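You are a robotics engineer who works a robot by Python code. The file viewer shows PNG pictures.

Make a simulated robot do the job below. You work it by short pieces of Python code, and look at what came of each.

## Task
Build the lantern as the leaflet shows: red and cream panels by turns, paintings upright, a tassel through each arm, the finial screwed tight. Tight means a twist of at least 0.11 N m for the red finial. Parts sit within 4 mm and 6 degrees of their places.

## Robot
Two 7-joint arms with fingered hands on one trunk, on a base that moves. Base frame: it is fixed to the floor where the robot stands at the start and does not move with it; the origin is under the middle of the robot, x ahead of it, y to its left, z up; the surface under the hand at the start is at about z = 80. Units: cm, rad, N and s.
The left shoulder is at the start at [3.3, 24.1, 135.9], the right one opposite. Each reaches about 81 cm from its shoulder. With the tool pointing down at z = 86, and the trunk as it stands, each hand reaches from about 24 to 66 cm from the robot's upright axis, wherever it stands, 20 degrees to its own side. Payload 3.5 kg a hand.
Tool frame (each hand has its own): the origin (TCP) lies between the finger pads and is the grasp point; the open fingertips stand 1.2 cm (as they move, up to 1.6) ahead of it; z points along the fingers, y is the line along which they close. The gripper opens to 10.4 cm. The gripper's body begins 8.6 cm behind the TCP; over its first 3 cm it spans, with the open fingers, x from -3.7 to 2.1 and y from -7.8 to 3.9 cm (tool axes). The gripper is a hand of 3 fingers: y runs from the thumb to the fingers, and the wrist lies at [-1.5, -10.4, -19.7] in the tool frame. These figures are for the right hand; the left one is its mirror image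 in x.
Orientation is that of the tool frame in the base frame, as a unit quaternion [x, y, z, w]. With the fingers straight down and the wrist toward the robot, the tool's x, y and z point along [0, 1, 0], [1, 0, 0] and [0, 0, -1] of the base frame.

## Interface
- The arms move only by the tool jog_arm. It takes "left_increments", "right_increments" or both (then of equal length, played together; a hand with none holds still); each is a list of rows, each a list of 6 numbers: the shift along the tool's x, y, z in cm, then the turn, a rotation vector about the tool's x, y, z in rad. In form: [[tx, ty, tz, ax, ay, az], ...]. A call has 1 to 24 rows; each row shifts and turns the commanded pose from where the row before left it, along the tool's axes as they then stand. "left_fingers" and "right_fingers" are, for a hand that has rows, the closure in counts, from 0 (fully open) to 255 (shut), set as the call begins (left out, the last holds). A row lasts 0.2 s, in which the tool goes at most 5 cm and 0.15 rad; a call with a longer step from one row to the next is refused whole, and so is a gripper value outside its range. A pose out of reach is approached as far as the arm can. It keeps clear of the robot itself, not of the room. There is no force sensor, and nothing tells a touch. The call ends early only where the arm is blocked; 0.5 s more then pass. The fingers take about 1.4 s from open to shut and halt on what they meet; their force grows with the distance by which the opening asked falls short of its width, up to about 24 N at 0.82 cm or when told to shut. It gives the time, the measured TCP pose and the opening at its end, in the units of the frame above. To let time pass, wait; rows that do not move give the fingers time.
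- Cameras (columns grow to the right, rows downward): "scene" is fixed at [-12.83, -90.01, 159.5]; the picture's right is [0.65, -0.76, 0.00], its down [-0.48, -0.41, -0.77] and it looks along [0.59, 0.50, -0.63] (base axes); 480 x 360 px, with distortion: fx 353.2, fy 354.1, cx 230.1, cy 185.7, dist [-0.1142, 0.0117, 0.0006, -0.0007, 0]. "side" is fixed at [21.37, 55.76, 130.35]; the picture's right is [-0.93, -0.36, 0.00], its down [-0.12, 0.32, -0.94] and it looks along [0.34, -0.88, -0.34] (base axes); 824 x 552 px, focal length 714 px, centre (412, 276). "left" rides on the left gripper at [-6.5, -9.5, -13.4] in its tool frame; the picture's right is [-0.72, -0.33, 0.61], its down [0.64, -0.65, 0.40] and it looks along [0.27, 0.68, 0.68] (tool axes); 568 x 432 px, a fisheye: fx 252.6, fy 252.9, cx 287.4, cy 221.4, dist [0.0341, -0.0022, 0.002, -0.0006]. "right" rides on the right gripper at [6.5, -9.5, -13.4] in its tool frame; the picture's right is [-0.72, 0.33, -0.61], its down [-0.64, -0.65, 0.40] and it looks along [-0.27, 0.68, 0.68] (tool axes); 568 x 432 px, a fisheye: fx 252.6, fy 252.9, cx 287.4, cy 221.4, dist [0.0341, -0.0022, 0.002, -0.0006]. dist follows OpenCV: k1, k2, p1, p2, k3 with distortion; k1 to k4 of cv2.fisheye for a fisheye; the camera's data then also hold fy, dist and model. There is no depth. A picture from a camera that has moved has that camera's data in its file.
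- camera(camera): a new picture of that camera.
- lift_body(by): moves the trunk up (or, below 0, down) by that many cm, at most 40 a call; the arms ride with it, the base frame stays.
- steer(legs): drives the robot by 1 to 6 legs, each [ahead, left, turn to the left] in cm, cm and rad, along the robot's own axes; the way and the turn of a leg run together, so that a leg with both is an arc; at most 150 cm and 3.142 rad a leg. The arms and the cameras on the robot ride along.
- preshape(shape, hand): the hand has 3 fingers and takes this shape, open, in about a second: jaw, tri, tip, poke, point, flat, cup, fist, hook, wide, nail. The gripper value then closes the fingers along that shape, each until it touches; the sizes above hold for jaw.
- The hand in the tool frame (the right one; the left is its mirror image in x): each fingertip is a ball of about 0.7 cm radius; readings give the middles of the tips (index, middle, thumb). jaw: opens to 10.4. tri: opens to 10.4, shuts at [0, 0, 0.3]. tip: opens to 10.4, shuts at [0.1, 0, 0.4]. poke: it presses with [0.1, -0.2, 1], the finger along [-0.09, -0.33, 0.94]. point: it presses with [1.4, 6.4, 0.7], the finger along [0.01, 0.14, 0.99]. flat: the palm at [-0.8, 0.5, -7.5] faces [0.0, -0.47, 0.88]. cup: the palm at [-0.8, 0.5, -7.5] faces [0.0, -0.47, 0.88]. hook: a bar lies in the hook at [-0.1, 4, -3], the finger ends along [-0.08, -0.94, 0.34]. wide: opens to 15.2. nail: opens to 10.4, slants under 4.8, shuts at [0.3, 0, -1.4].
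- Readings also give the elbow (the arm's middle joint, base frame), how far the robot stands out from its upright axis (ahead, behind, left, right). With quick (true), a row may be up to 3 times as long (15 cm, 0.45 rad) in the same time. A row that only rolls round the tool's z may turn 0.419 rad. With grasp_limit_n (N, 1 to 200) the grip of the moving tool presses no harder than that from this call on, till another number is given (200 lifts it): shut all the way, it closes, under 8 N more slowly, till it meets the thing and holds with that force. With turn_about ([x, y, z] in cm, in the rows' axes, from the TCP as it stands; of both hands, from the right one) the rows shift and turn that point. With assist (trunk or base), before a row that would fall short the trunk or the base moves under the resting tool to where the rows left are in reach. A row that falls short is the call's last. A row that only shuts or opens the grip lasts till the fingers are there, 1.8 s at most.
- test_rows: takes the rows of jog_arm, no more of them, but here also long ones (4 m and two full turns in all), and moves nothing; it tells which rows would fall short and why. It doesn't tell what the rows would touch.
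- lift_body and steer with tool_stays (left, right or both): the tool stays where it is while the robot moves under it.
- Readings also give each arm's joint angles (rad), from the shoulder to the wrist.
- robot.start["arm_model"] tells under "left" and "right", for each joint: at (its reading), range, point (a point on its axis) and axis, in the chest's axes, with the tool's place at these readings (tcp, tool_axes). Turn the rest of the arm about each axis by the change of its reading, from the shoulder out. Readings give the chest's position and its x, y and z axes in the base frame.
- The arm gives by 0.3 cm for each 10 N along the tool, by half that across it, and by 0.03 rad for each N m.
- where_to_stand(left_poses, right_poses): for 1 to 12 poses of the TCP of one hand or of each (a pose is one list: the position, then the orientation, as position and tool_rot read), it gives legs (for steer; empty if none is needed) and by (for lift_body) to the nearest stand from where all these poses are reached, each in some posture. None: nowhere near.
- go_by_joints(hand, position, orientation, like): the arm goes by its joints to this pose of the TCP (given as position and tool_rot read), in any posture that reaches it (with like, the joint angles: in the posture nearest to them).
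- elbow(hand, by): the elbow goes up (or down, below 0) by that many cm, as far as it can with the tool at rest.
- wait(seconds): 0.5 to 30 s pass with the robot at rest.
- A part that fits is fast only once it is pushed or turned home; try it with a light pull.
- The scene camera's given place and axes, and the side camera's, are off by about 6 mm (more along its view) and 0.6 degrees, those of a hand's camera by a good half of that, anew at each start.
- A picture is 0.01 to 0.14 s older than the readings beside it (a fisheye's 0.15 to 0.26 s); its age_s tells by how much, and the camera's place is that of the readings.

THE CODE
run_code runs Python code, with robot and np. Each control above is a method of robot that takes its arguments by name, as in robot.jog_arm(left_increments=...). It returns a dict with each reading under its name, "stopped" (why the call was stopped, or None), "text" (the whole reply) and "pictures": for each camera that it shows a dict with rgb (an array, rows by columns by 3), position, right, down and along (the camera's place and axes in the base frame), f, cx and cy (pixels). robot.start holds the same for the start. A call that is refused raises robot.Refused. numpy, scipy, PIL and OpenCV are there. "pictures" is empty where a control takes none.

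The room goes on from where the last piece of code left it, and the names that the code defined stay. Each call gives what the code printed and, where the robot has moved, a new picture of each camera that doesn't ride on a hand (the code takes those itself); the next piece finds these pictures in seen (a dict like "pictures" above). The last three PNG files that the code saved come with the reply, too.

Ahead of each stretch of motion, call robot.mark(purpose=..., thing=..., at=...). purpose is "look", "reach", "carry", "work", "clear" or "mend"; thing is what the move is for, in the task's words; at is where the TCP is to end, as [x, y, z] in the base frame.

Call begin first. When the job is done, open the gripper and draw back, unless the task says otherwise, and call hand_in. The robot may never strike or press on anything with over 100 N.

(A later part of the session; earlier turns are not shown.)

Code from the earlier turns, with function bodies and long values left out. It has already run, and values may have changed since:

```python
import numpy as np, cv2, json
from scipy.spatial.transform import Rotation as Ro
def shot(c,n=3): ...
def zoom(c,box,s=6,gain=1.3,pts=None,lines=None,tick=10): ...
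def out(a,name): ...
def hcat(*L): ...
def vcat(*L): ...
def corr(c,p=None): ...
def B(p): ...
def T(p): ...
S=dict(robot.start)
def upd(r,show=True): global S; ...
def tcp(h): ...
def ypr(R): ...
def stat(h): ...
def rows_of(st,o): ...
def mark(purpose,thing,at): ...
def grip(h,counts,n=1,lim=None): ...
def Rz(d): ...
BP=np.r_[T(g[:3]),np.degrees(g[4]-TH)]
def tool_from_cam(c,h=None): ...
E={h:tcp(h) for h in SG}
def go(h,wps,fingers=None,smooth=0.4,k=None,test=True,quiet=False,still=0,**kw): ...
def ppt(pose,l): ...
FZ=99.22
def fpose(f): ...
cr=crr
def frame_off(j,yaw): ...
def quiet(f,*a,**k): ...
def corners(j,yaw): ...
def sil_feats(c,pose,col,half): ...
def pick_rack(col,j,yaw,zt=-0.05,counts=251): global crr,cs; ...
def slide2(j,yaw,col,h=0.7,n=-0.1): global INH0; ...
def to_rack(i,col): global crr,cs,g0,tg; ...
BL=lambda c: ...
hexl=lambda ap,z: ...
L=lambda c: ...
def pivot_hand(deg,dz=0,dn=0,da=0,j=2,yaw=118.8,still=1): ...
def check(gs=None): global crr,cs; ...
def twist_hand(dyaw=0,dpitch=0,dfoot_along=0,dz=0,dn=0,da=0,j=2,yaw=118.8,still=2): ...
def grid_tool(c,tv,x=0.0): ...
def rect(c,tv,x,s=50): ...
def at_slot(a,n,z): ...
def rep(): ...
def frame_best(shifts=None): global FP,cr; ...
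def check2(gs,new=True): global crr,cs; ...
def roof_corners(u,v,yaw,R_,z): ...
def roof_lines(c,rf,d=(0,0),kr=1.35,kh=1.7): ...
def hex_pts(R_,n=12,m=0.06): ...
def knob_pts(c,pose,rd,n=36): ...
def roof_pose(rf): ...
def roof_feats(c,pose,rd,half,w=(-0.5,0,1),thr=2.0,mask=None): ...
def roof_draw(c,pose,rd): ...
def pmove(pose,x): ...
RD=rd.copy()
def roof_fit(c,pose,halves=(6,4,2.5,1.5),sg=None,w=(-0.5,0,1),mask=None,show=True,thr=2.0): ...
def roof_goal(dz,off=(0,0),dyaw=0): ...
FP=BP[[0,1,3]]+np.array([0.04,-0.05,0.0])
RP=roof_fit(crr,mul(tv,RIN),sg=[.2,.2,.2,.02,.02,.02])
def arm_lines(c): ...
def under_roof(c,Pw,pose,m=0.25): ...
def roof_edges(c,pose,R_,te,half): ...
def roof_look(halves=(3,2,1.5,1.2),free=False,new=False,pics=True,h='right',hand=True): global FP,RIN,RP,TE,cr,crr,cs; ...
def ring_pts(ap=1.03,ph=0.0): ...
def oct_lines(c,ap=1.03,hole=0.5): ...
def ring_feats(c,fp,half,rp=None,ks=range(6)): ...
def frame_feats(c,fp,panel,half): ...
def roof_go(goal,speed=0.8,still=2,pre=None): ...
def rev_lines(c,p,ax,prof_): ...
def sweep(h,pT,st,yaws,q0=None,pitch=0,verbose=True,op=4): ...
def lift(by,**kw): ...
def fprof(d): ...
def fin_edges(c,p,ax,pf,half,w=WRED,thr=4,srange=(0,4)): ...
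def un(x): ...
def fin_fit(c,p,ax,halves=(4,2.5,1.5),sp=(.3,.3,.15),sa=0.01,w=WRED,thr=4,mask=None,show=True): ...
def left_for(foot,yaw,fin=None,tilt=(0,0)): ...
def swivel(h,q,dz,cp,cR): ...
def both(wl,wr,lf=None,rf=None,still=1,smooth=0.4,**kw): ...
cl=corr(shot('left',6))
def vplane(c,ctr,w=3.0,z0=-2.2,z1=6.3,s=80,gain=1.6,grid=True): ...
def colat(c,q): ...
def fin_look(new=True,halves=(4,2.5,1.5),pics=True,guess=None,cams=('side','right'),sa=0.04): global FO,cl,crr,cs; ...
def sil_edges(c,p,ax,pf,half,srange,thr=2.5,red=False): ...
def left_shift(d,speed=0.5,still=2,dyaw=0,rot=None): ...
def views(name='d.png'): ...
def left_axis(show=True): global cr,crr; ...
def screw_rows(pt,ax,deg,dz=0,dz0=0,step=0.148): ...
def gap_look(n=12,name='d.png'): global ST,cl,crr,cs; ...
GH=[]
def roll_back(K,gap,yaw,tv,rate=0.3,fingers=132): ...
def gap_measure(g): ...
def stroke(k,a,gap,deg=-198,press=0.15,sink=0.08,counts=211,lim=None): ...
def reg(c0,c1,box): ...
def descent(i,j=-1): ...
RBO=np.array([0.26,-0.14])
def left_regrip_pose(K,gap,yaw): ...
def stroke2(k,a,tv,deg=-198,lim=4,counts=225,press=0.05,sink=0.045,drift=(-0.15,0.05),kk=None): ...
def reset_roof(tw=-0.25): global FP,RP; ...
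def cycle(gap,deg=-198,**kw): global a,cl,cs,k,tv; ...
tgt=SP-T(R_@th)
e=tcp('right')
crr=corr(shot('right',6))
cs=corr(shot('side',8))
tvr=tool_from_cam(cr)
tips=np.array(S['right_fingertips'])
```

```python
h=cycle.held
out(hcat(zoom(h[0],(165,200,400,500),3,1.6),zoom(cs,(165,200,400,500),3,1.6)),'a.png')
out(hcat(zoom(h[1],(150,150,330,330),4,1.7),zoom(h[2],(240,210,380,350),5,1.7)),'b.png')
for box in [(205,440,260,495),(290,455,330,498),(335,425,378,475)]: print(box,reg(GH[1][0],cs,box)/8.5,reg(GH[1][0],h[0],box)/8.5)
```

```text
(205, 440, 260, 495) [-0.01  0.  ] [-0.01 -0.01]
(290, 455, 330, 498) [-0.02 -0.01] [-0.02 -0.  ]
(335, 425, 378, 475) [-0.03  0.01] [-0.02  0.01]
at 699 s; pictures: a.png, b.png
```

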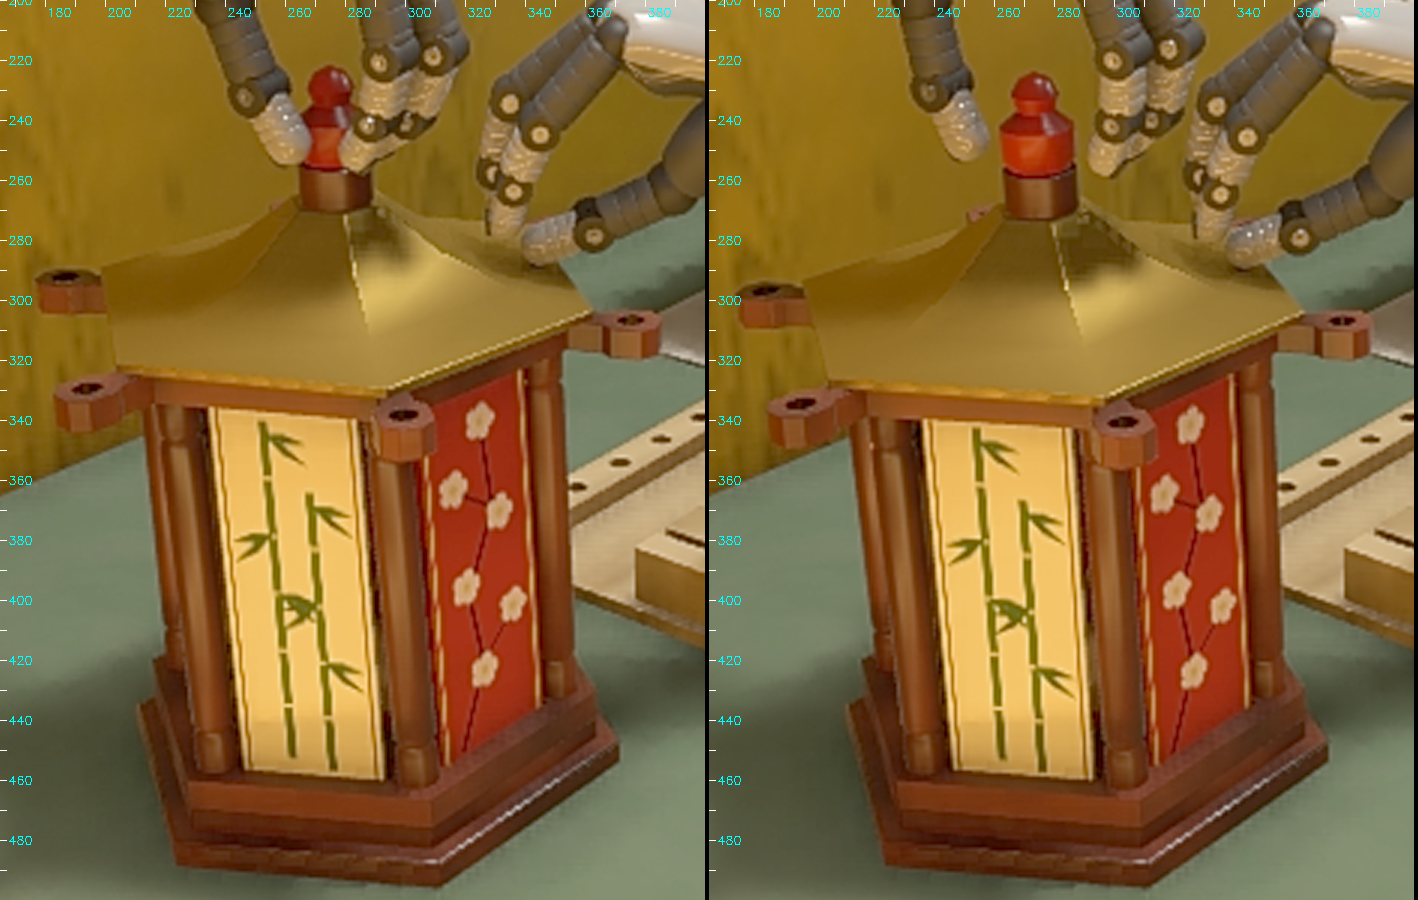

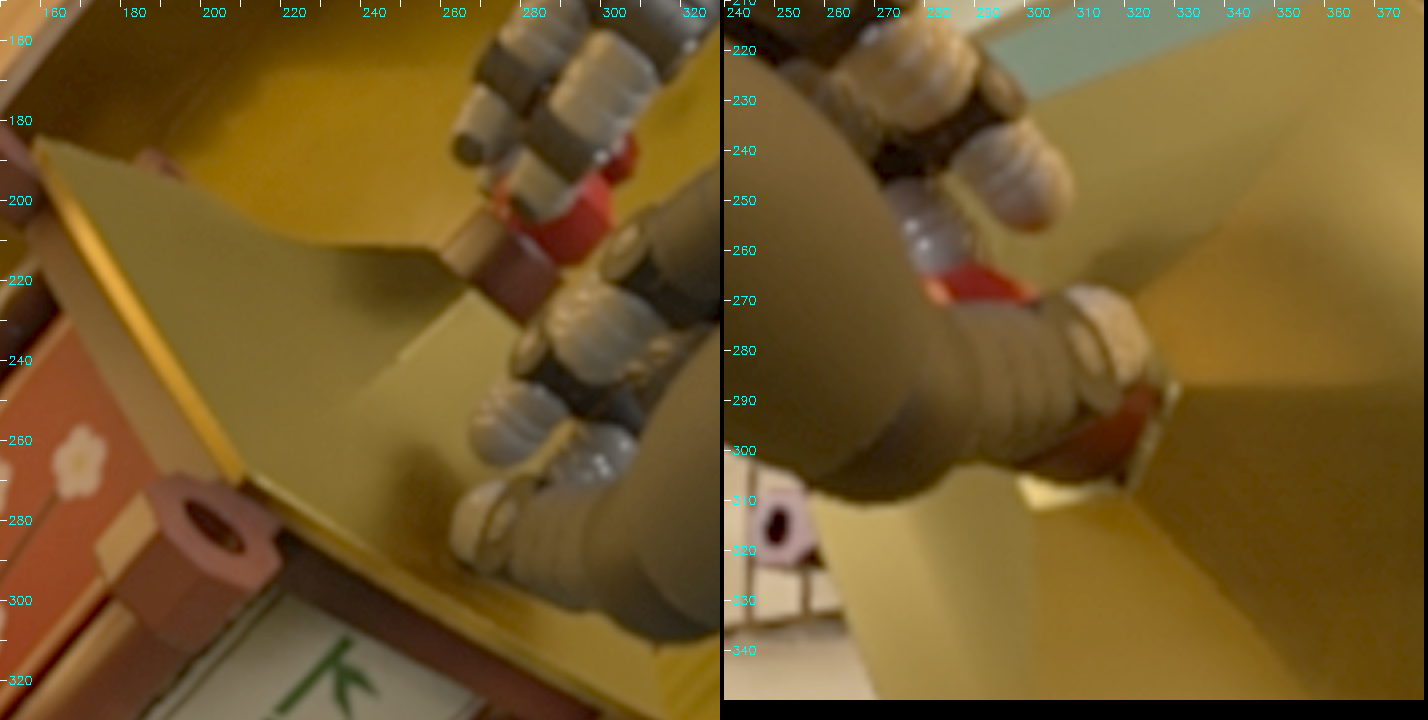

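```python
cs=corr(shot('side',24)); crr=corr(shot('right',24))
reset_roof(); roof_look(hand=False,pics=False); K=RP[0]+RP[1][:,2]*RD[2]
for box in [(172,288,200,310),(180,325,212,348),(288,333,318,358),(355,300,390,323)]: print(box,reg(GH[1][0],cs,box)/8.5,reg(GH[-2][0],cs,box)/8.5)
b_,e1=vplane(cr,K,w=2.5,z0=-1.8,z1=2.2,s=160,gain=1.7,grid=False); a_,e1=vplane(cs,K,w=2.5,z0=-1.8,z1=2.2,s=160,gain=1.7,grid=False)
old=vplane(GH[-2][1],GH[-2][2],w=2.5,z0=-1.8,z1=2.2,s=160,gain=1.7,grid=False)[0]; old2=vplane(GH[-4][1],GH[-4][2],w=2.5,z0=-1.8,z1=2.2,s=160,gain=1.7,grid=False)[0]
out(vcat(hcat(b_,a_),hcat(old,old2)),'a.png'); print(T(cr['position']),T(K))
```

```text
n/res [(28, 0.33), (59, 0.16), (48, 0.19), (71, 0.24)] cam [-0.21  0.05 -0.04] [-0.04  0.12 -0.14] R,te 10.04 0.36
frame off [ 0.37 -0.02 -0.18] | roof vs frame (u,v,z) [-0.05  0.03  0.42] tilt [-0.03 -0.18] yaw -0.93 | in hand moved [0.21 0.12 0.03] [ 0.18 -0.03  0.74]
(172, 288, 200, 310) [-0.15 -0.11] [-0.   -0.08]
(180, 325, 212, 348) [-0.24 -0.08] [ 0.13 -0.03]
(288, 333, 318, 358) [-0.21 -0.08] [ 0.16 -0.11]
(355, 300, 390, 323) [-0.26 -0.04] [ 0.05 -0.11]
[ 43.16  -4.74 104.29] [ 63.74   7.24 104.89]
at 699 s; pictures: a.png
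```

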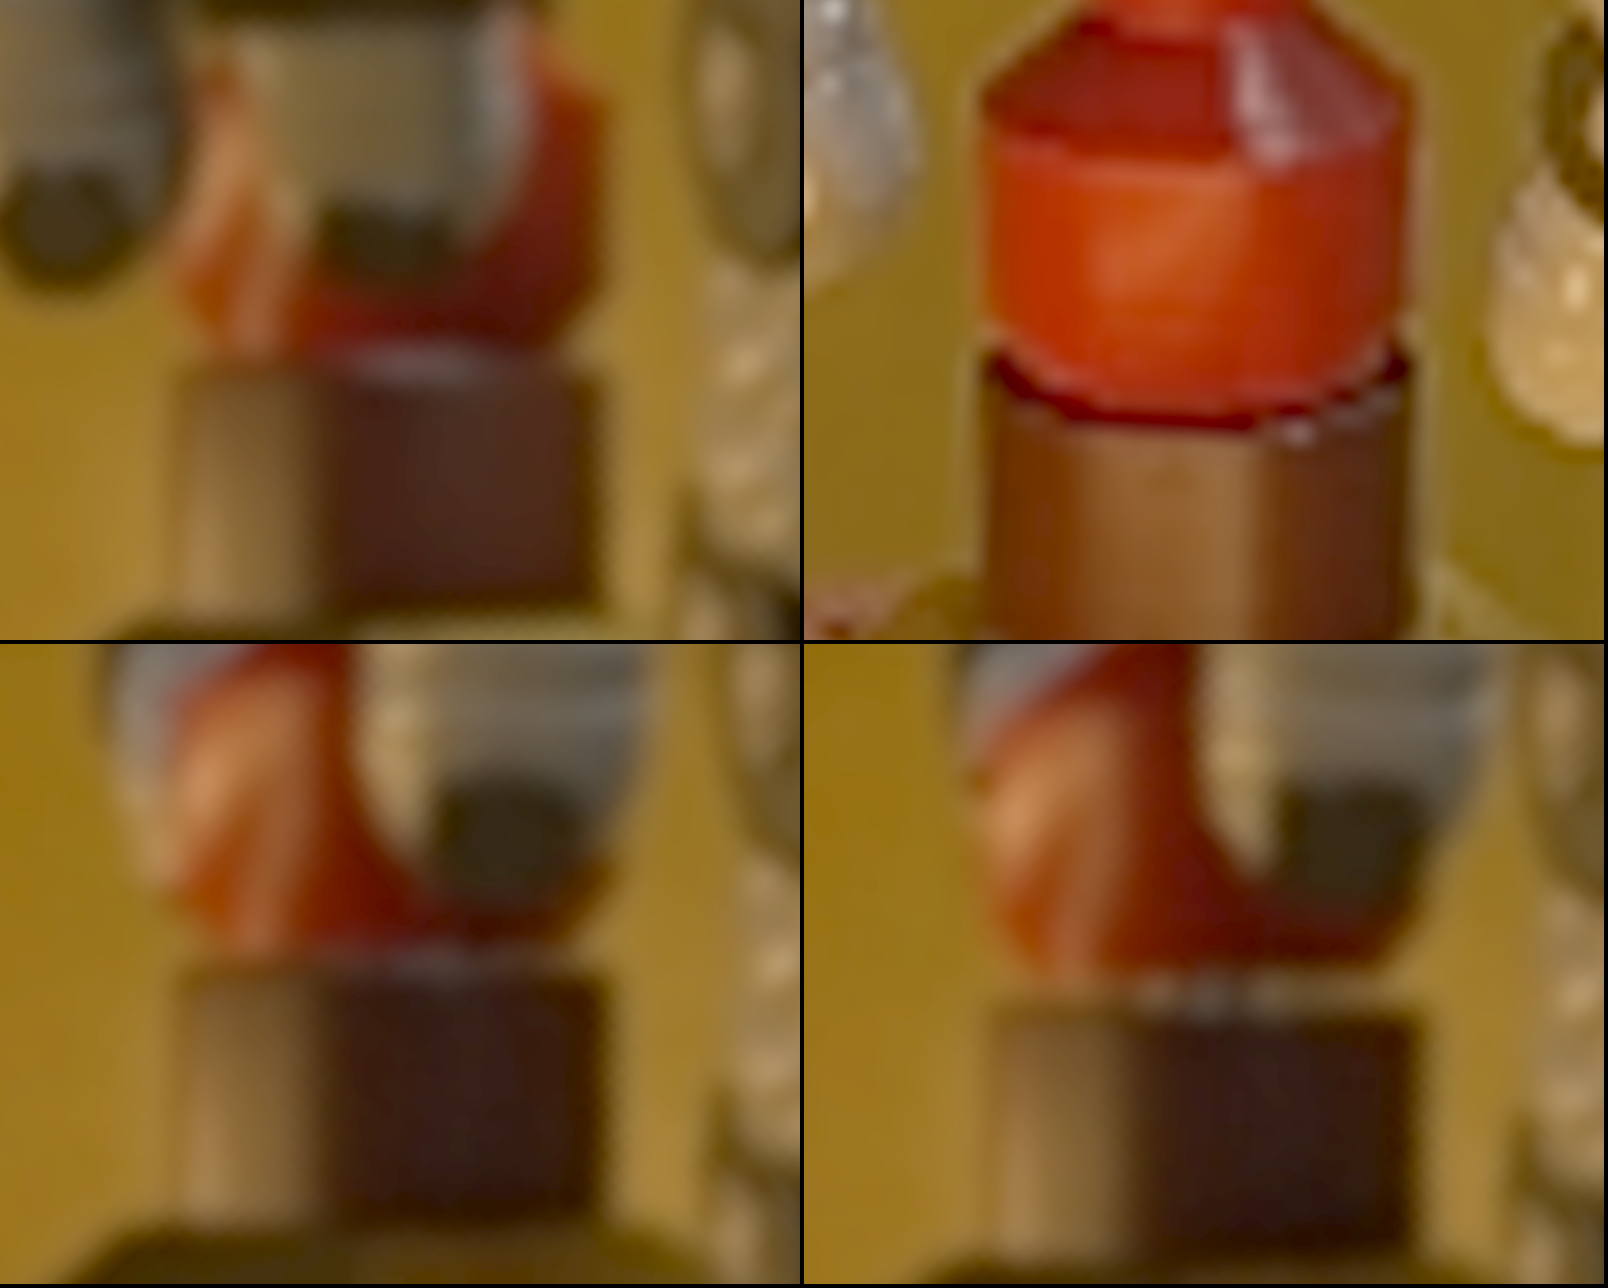

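```python
def reset_roof(tw=None,off=None):
    global RP,FP
    off=reset_roof.off if off is None else off; tw=reset_roof.tw if tw is None else tw
    FP=np.array([BP[0]+off[0],BP[1]+off[1],BP[3]+tw]); f=fpose(FP)
    RP=(B([FP[0]+0.04,FP[1]-0.04,FZ+0.39]),f[1]@Rz(-1.6))
reset_roof.off=(0.37,0.0); reset_roof.tw=-0.15
reset_roof(); k,a,tv=gap_look()
RBO[:]=[0.12,0.0]
roll_back(gap_look.K,0.15,38,tv,fingers=145); reset_roof(); k,a,tv=gap_look(); print(descent(1))
```

```text
n/res [(80, 0.42), (57, 0.22), (59, 0.21), (70, 0.35)] cam [0.05 0.3  0.  ] [-0.15 -0.24  0.06] R,te 10.04 0.36
frame off [ 0.4   0.02 -0.08] | roof vs frame (u,v,z) [ 0.05 -0.07  0.4 ] tilt [0.5  0.05] yaw -1.45 | in hand moved [ 0.04 -0.01  0.01] [-0.05  0.5   0.22]
knob top in left tool [ 0.55 -0.47  1.57] up in tool [ 0.01  0.04 -1.  ] vision-reading [ 0.18 -0.07 -0.17]
left t=702.5 T [ 63.72   7.26 106.73] ypr [37.89  2.07  0.41] w 4.44 q [ 1.59  0.76 -1.87  1.9   0.94 -1.75  2.29] elb [ 52.54  27.97 134.38]
n/res [(74, 0.4), (59, 0.1), (52, 0.15), (70, 0.23)] cam [-0.04  0.07 -0.14] [-0.22  0.21  0.18] R,te 10.04 0.36
frame off [ 0.44 -0.06  0.31] | roof vs frame (u,v,z) [0.02 0.07 0.44] tilt [0.26 0.22] yaw -1.77 | in hand moved [0.04 0.05 0.05] [-0.22  0.26  0.29]
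knob top in left tool [0.04 0.12 1.87] up in tool [ 0.01  0.03 -1.  ] vision-reading [ 0.07 -0.14  0.04]
[ 0.23 -0.03  0.26]
at 703 s; pictures: scene, side, d.png
```

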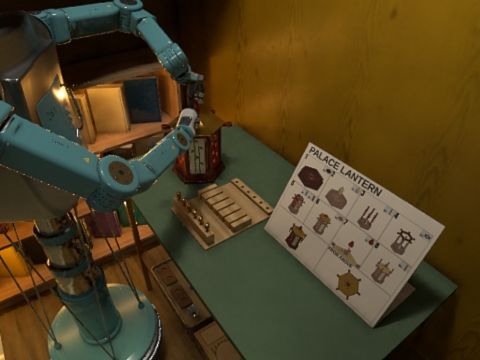

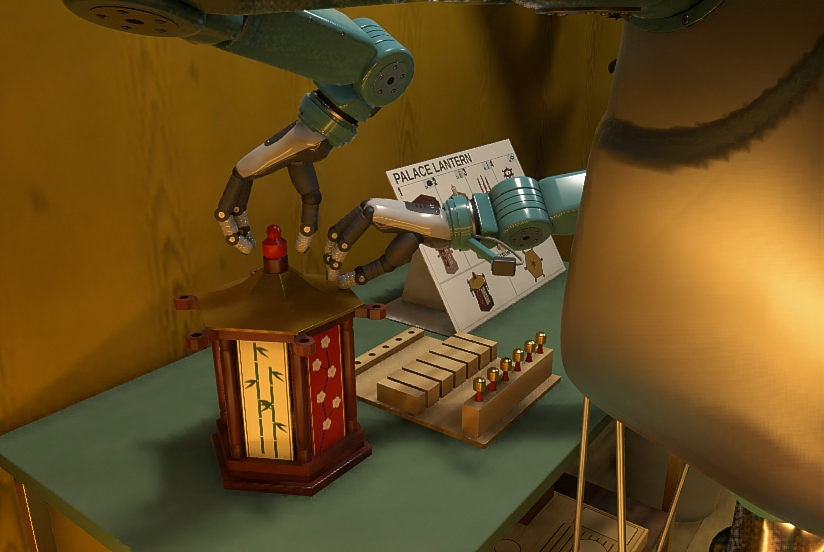

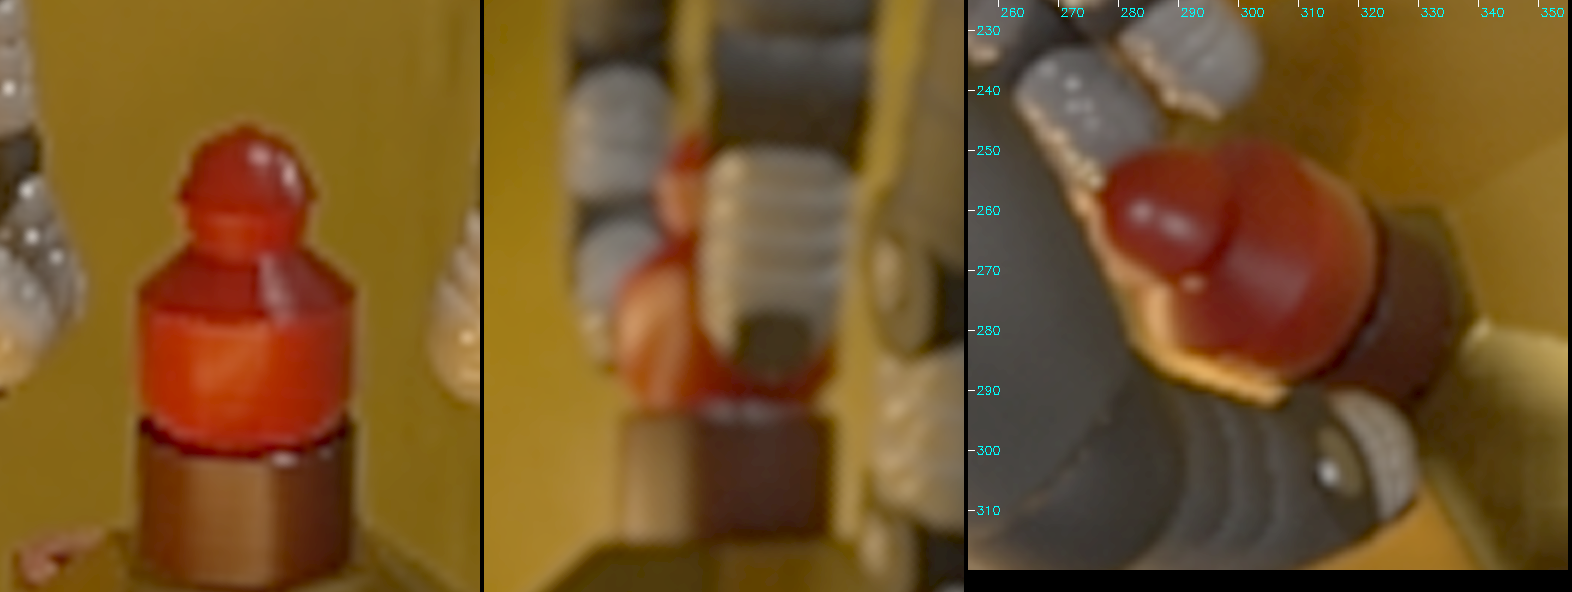

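```python
HH=[]
def held_look(name='d.png'):
    global cs,crr,cl,k,a,tv
    reset_roof.off=tuple((FP-BP[[0,1,3]])[:2]); reset_roof.tw=FP[2]-BP[3]
    k,a,tv=gap_look(n=10,name=name); HH.append((cs,crr,cl,FP.copy(),k.copy(),np.array(S['left_fingertips']),np.array(S['right_fingertips'])))
    print('L',S['left_fingertips'],'R thumb',S['right_fingertips'][2])
    print('arms',[np.round(reg(GH[1][0],cs,box)/8.5,2).tolist() for box in [(172,288,200,310),(288,333,318,358),(355,300,390,323)]],'base',np.round(reg(GH[1][0],cs,(290,455,330,498))/8.5,2))
def step(deg,press=0.0,kk=None,d=(0,0)):
    kk=np.r_[0.2,0.03,k[2]] if kk is None else kk
    n=int(np.ceil(abs(np.radians(deg))/0.12)); o=[]; dr=tv[1].T@B(np.r_[d,0])
    for i in range(1,n+1):
        R=Ro.from_rotvec(a*np.radians(deg)*i/n).as_matrix(); o.append((kk-R@kk+a*(-press*min(1,i/2))+dr*i/n,R))
    rows=rows_of((np.zeros(3),np.eye(3)),o)
    t=robot.test_rows(left_increments=rows)['text']; assert 'fall short' not in t,t
    r=upd(robot.jog_arm(left_increments=rows)); stat('left'); print(r.get('stopped'))
grip('left',225,n=1,lim=12); held_look()
step(-35,press=0.15); held_look()
```

```text
left t=703.6 width 2.13 [[-0.62, 1.6, 0.39], [1.09, 1.6, 0.35], [0.06, -2.02, 0.28]]
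n/res [(73, 0.32), (60, 0.1), (51, 0.19), (72, 0.28)] cam [ 0.1   0.02 -0.03] [-0.12 -0.01  0.07] R,te 10.04 0.36
frame off [ 0.43 -0.04  0.34] | roof vs frame (u,v,z) [0.03 0.05 0.41] tilt [0.26 0.18] yaw -1.84 | in hand moved [-0.    0.   -0.02] [ 0.05 -0.   -0.04]
knob top in left tool [ 0.11 -0.01  1.77] up in tool [ 0.01  0.04 -1.  ] vision-reading [ 0.2  -0.13 -0.05]
L [[-0.62, 1.6, 0.39], [1.09, 1.6, 0.35], [0.06, -2.02, 0.28]] R thumb [0.01, -0.91, 0.25]
arms [[-0.24, -0.04], [-0.17, -0.11], [-0.27, -0.1]] base [-0.01 -0.  ]
left t=705.3 T [ 63.64   7.17 106.82] ypr [3.19 2.37 0.73] w 2.08 q [ 1.64  0.97 -1.97  2.09  0.7  -1.38  1.83] elb [ 50.46  33.89 135.21]
None
n/res [(67, 0.35), (54, 0.19), (54, 0.26), (79, 0.33)] cam [ 0.16 -0.27  0.23] [-0.18  0.13  0.05] R,te 10.04 0.36
frame off [ 0.54 -0.17 -2.36] | roof vs frame (u,v,z) [ 0.08 -0.01  0.38] tilt [0.35 0.01] yaw -1.10 | in hand moved [ 0.17 -0.19 -0.03] [ 0.15  0.09 -1.96]
knob top in left tool [-0.18  0.02  1.66] up in tool [ 0.02  0.04 -1.  ] vision-reading [ 0.34  0.04 -0.31]
L [[-0.51, 1.76, 0.47], [1.1, 1.47, 0.3], [-0.27, -1.78, 0.32]] R thumb [-0.04, -0.78, 0.32]
arms [[-0.01, -0.3], [-0.44, -0.1], [-0.38, 0.06]] base [-0.03 -0.  ]
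at 705 s; pictures: scene, side, d.png
```

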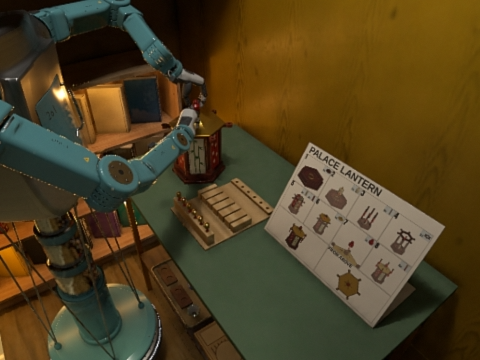

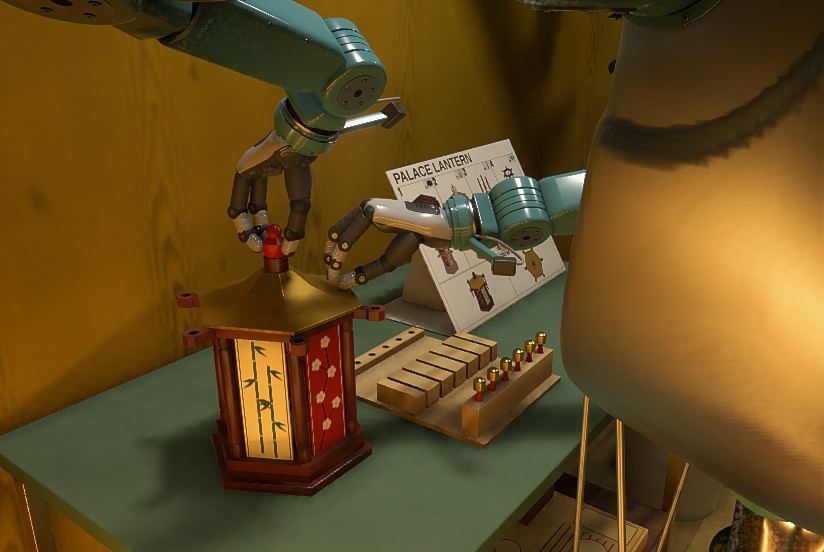

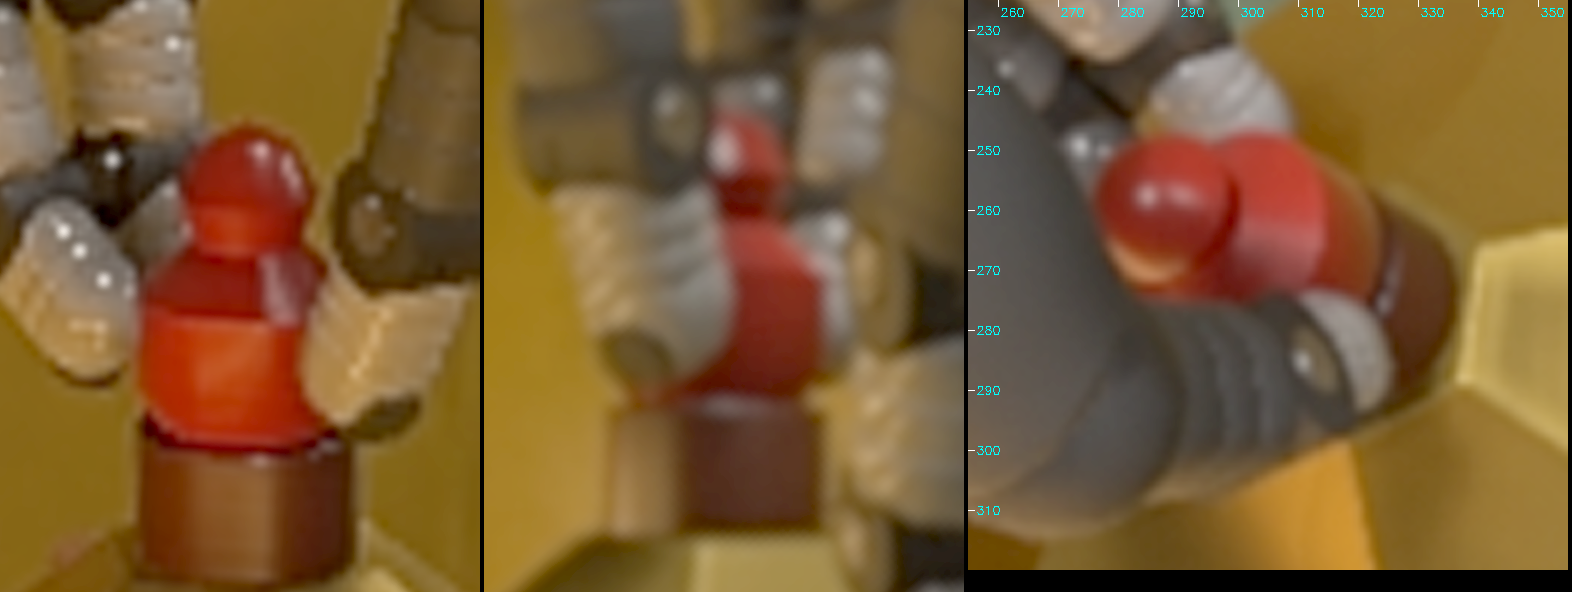

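```python
cl_a=corr(shot('left',16))
grip('left',225,n=1,lim=15)
step(-20,press=0.0,kk=np.r_[0.0,0.03,k[2]]); held_look()
out(hcat(*[zoom(h[0],(255,215,300,280),8,1.5) for h in HH]),'e.png')
```

```text
left t=705.9 width 1.94 [[-0.51, 1.76, 0.47], [1.1, 1.47, 0.3], [-0.27, -1.78, 0.32]]
left t=707.0 T [ 63.63   7.2  106.78] ypr [-16.55   2.7    0.59] w 1.97 q [ 1.67  1.1  -2.01  2.11  0.65 -1.08  1.52] elb [ 48.46  37.93 135.73]
None
n/res [(49, 0.43), (50, 0.19), (53, 0.23), (71, 0.38)] cam [-0.09 -0.13  0.08] [-0.17 -0.06 -0.36] R,te 10.04 0.36
frame off [ 0.52 -0.2  -2.8 ] | roof vs frame (u,v,z) [ 0.04 -0.04  0.4 ] tilt [0.61 0.26] yaw -1.61 | in hand moved [-0.06 -0.06  0.02] [-0.25  0.26 -0.96]
knob top in left tool [-0.13  0.14  1.67] up in tool [ 0.01  0.05 -1.  ] vision-reading [ 0.23 -0.01 -0.24]
L [[-0.62, 1.74, 0.47], [1.14, 1.33, 0.31], [-0.22, -1.8, 0.16]] R thumb [0.05, -0.81, 0.27]
arms [[0.04, -0.34], [-0.46, -0.14], [-0.34, 0.09]] base [-0.02  0.  ]
at 707 s; pictures: scene, side, d.png, e.png
```

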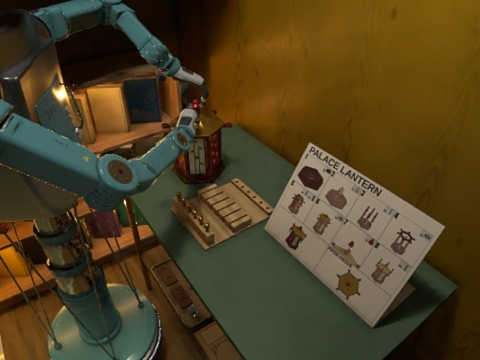

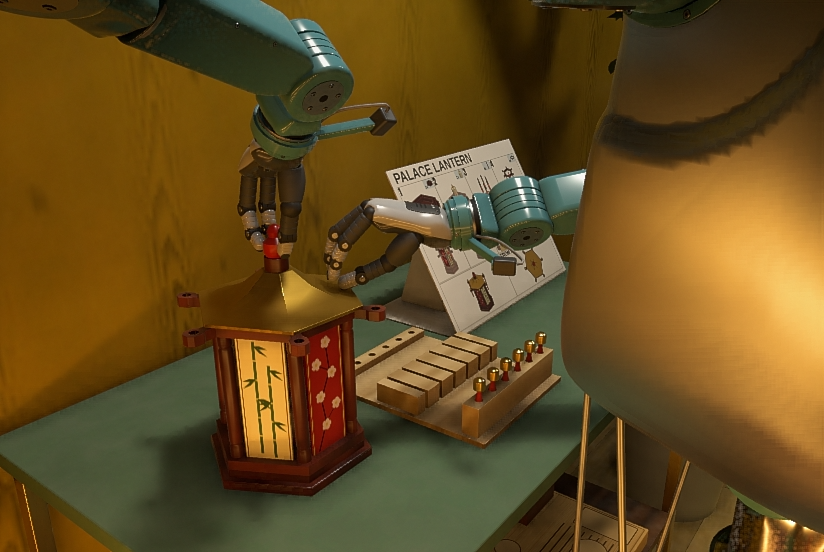

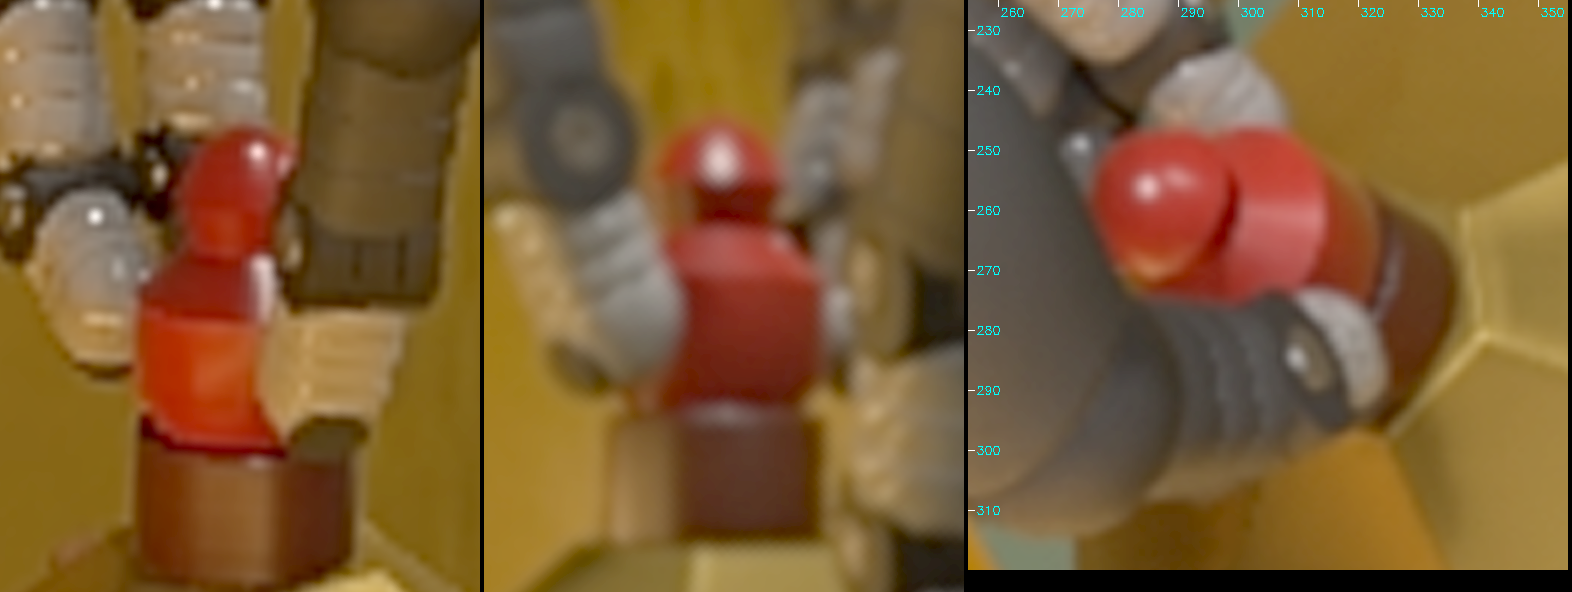

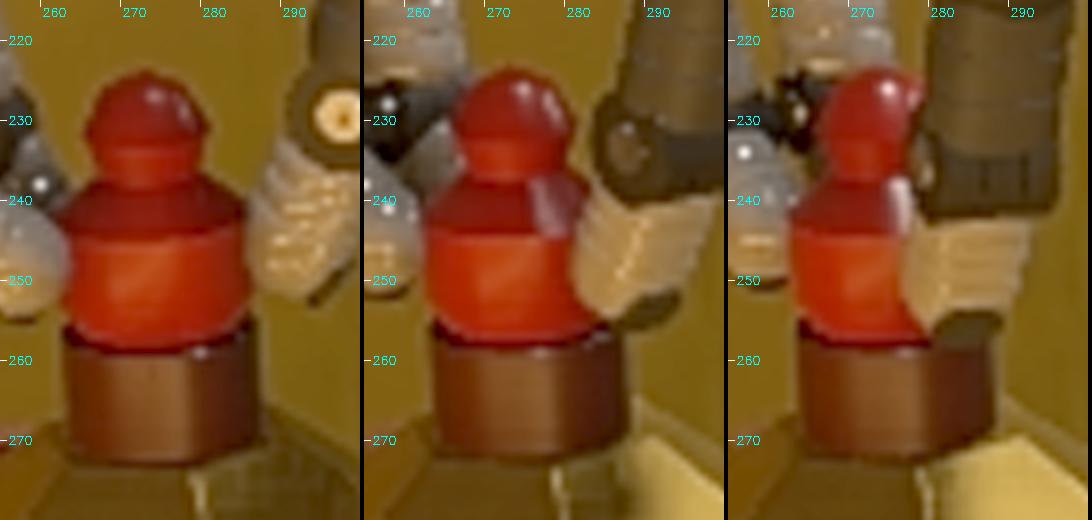

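```python
step(-40,press=0.0,kk=np.r_[0.0,0.05,k[2]]); held_look()
```

```text
left t=708.7 T [ 63.89   7.25 106.53] ypr [-56.46   2.24   0.21] w 1.68 q [ 1.8   1.2  -2.15  1.94  1.22 -0.51  0.39] elb [ 46.7   40.3  137.04]
None
n/res [(63, 0.4), (51, 0.19), (61, 0.15), (78, 0.22)] cam [ 0.11 -0.08  0.22] [-0.1  -0.29  0.07] R,te 10.04 0.36
frame off [ 0.48 -0.09 -2.84] | roof vs frame (u,v,z) [-0.02  0.08  0.41] tilt [0.81 0.18] yaw -1.65 | in hand moved [-0.1   0.23  0.01] [ 0.08  0.2  -0.08]
knob top in left tool [-0.11  0.01  1.63] up in tool [ 0.01  0.04 -1.  ] vision-reading [ 0.09  0.11 -0.02]
L [[-0.62, 1.74, 0.47], [1.09, 1.25, 0.25], [-0.13, -1.74, 0.3]] R thumb [0.02, -0.82, 0.31]
arms [[-0.01, -0.27], [-0.51, -0.09], [-0.42, 0.13]] base [-0.03 -0.  ]
at 709 s; pictures: scene, side, d.png
```

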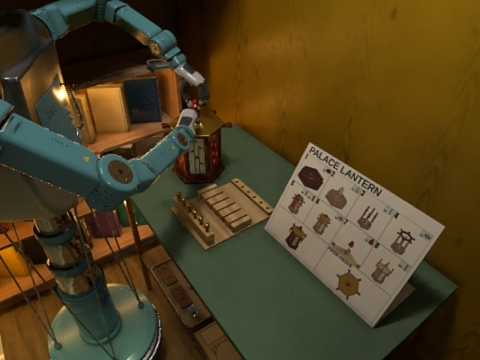

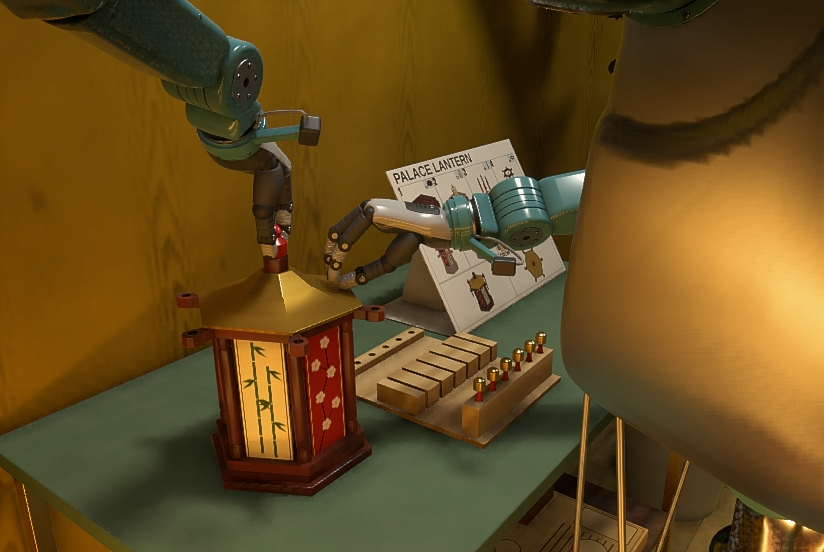

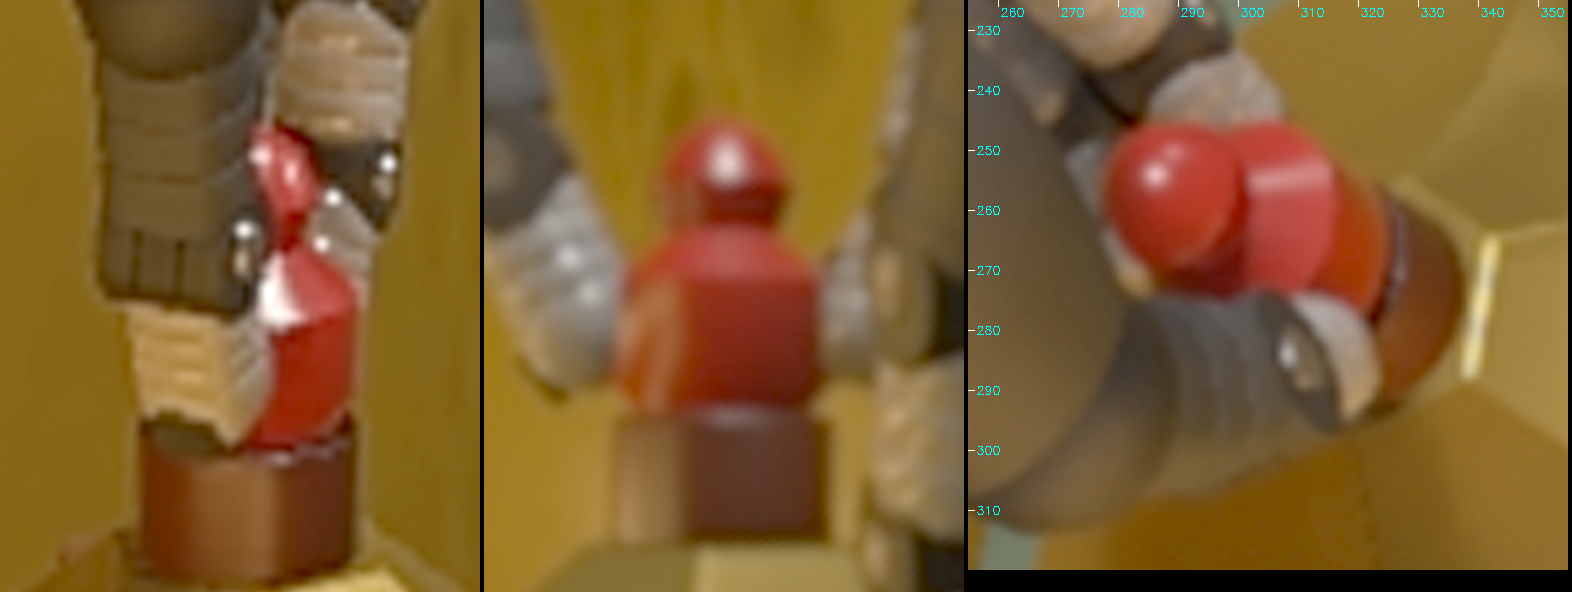

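```python
step(-50,press=0.0,kk=np.r_[-0.03,0.03,k[2]]); held_look()
```

```text
left t=710.7 T [ 63.67   7.42 106.74] ypr [-106.79    2.72    0.06] w 1.39 q [ 1.55  1.05 -1.83  1.47  2.28 -0.97 -1.32] elb [ 48.9   36.52 133.94]
None
n/res [(16, 0.29), (12, 0.29), (17, 0.42), (21, 0.23)] cam [-0.05 -0.03 -0.32] [-0.03 -0.08 -0.27] R,te 10.04 0.36
frame off [ 0.29  0.05 -3.54] | roof vs frame (u,v,z) [ 0.12 -0.13  0.5 ] tilt [0.72 0.67] yaw -1.93 | in hand moved [-0.06 -0.07  0.09] [-0.51 -0.09 -0.98]
knob top in left tool [0.26 0.23 1.95] up in tool [ 0.    0.05 -1.  ] vision-reading [0.06 0.19 0.17]
L [[-0.63, 0.62, 0.28], [1.26, 1.43, 0.35], [-0.11, -1.28, 0.25]] R thumb [-0.13, -0.9, 0.25]
arms [[-0.87, -0.5], [-1.2, -0.6], [0.3, -0.17]] base [-0.04 -0.  ]
at 711 s; pictures: scene, side, d.png
```

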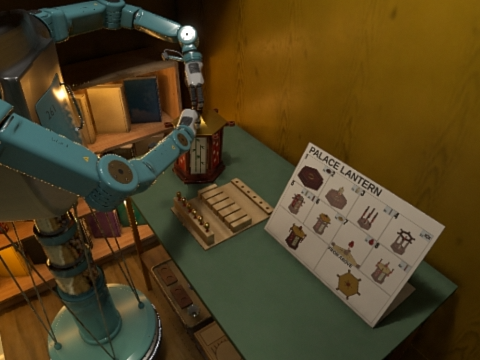

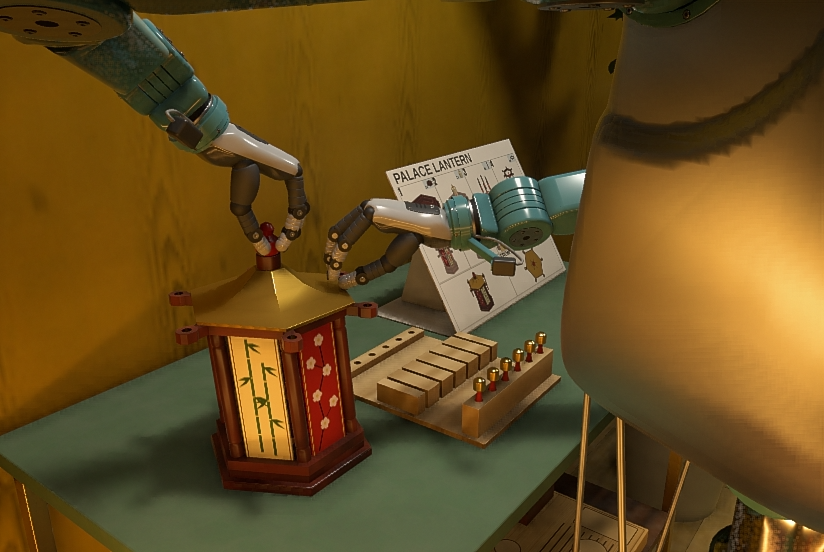

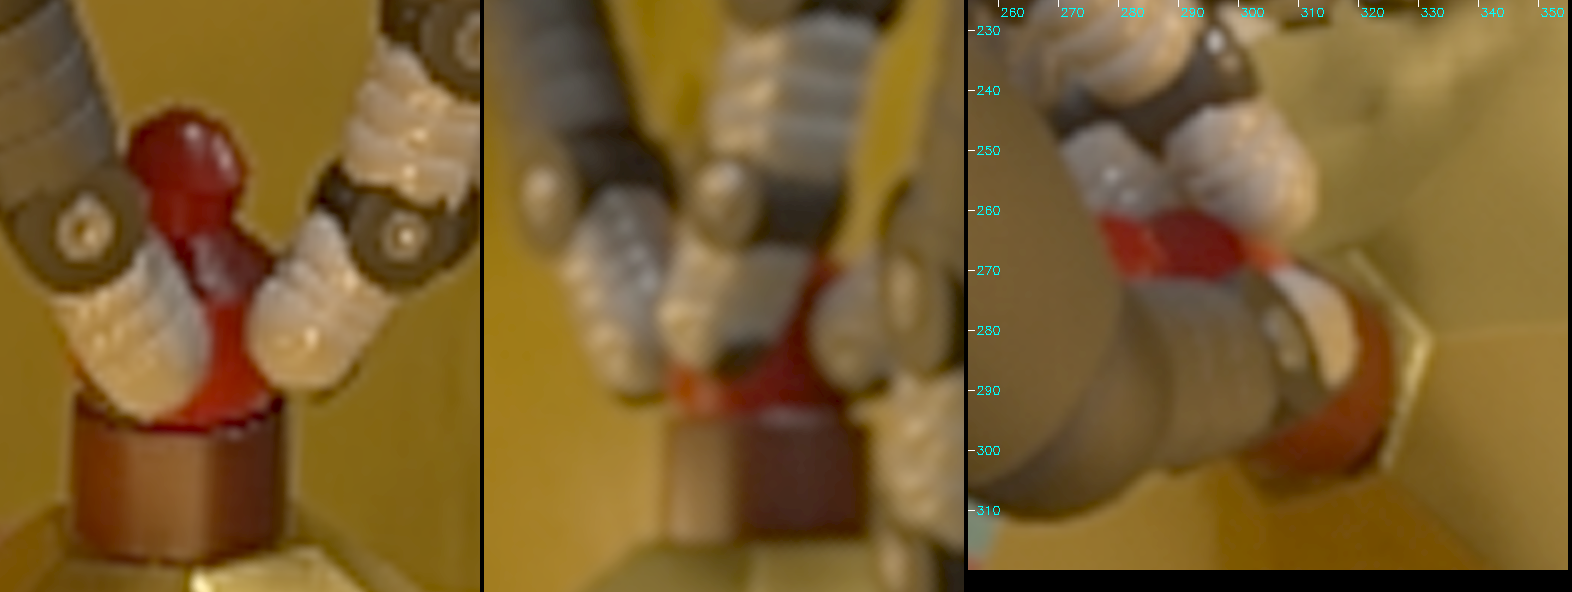

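```python
cl_h=corr(shot('left',16)); cs_h=cs; crr_h=crr
out(hcat(zoom(cs,(160,200,400,500),3,1.6),zoom(crr,(60,150,330,432),3,1.6)),'a.png')
```

```text
at 711 s; pictures: a.png
```

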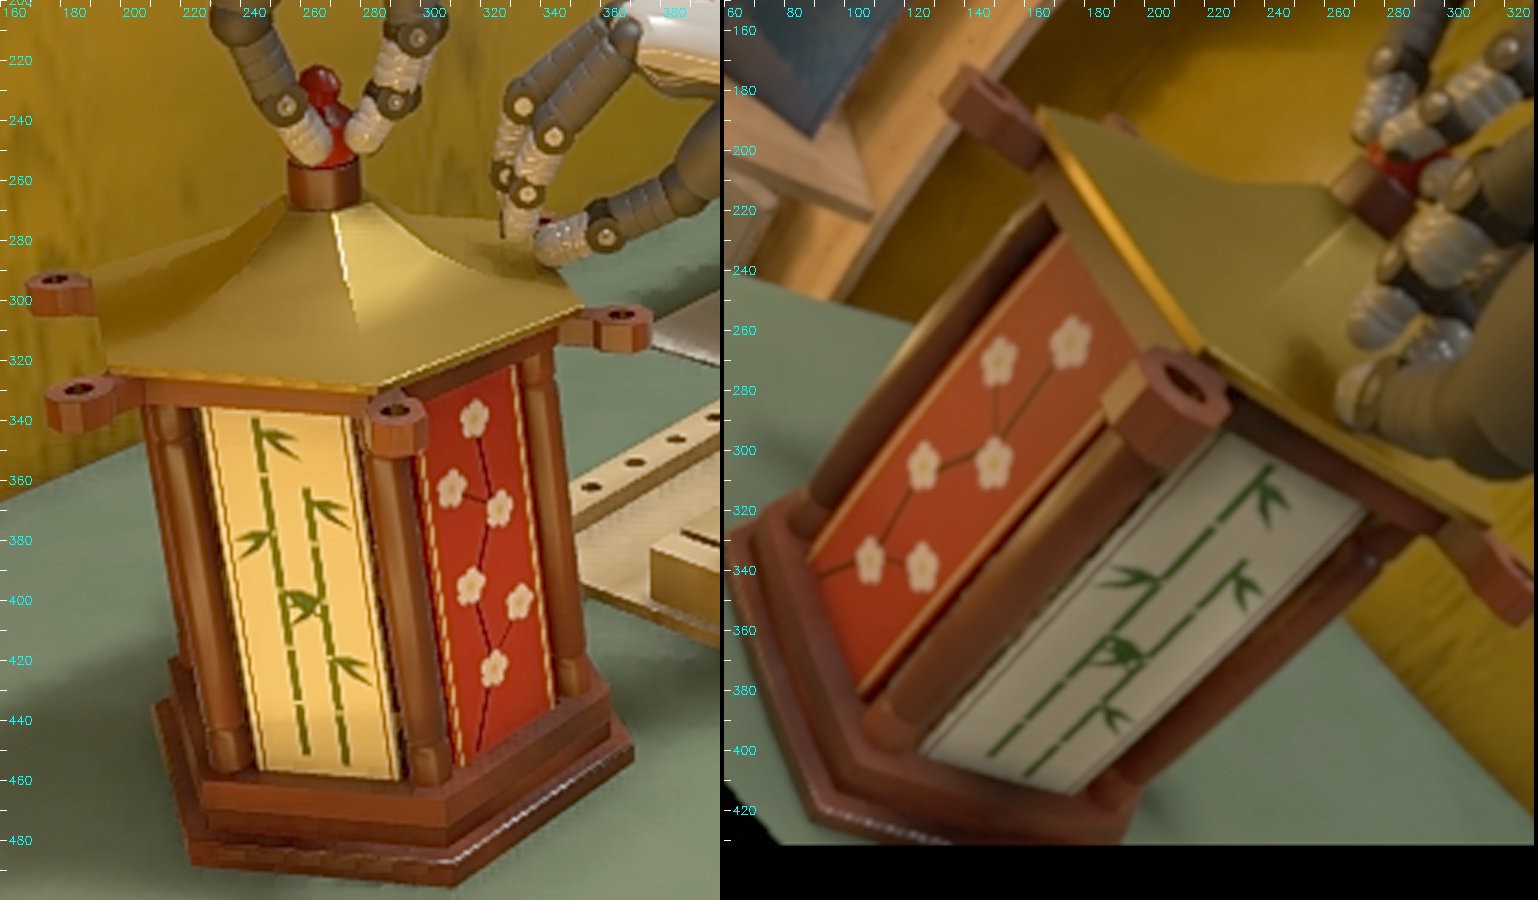

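```python
grip('left',140,n=2); reset_roof.off=(0.45,0); reset_roof.tw=-0.5; reset_roof(); k,a,tv=gap_look(n=16); print(descent(1)); stat('right'); print(S['right_fingertips'])
out(hcat(zoom(cs,(160,200,400,500),3,1.6),zoom(crr,(60,150,330,432),3,1.6)),'a.png')
```

```text
left t=712.6 width 4.71 [[-0.64, 2.99, 0.47], [1.22, 3.15, 0.37], [0.01, -3.28, 0.28]]
n/res [(35, 0.32), (13, 0.72), (56, 0.2), (61, 0.46)] cam [ 0.05 -0.32  0.01] [0.39 0.21 0.13] R,te 10.04 0.36
frame off [ 0.4  -0.37  1.46] | roof vs frame (u,v,z) [0.31 0.58 0.54] tilt [1.71 0.23] yaw -3.39 | in hand moved [0.22 0.26 0.15] [-0.23  1.71  0.18]
knob top in left tool [ 0.8  -0.61  1.67] up in tool [ 0.    0.05 -1.  ] vision-reading [-0.45 -0.16  0.11]
[ 0.11  1.41 -1.3 ]
right t=712.6 T [ 59.43   1.44 101.85] ypr [41.95 45.17  0.36] w 0.23 q [ 0.85  0.03 -1.42  1.16  0.12  0.07  0.7 ] elb [ 22.85 -30.04 115.6 ]
[[0.63, 0.88, 0.42], [-1.15, 0.84, 0.43], [0.04, -0.86, 0.34]]
at 713 s; pictures: scene, side, d.png, a.png
```

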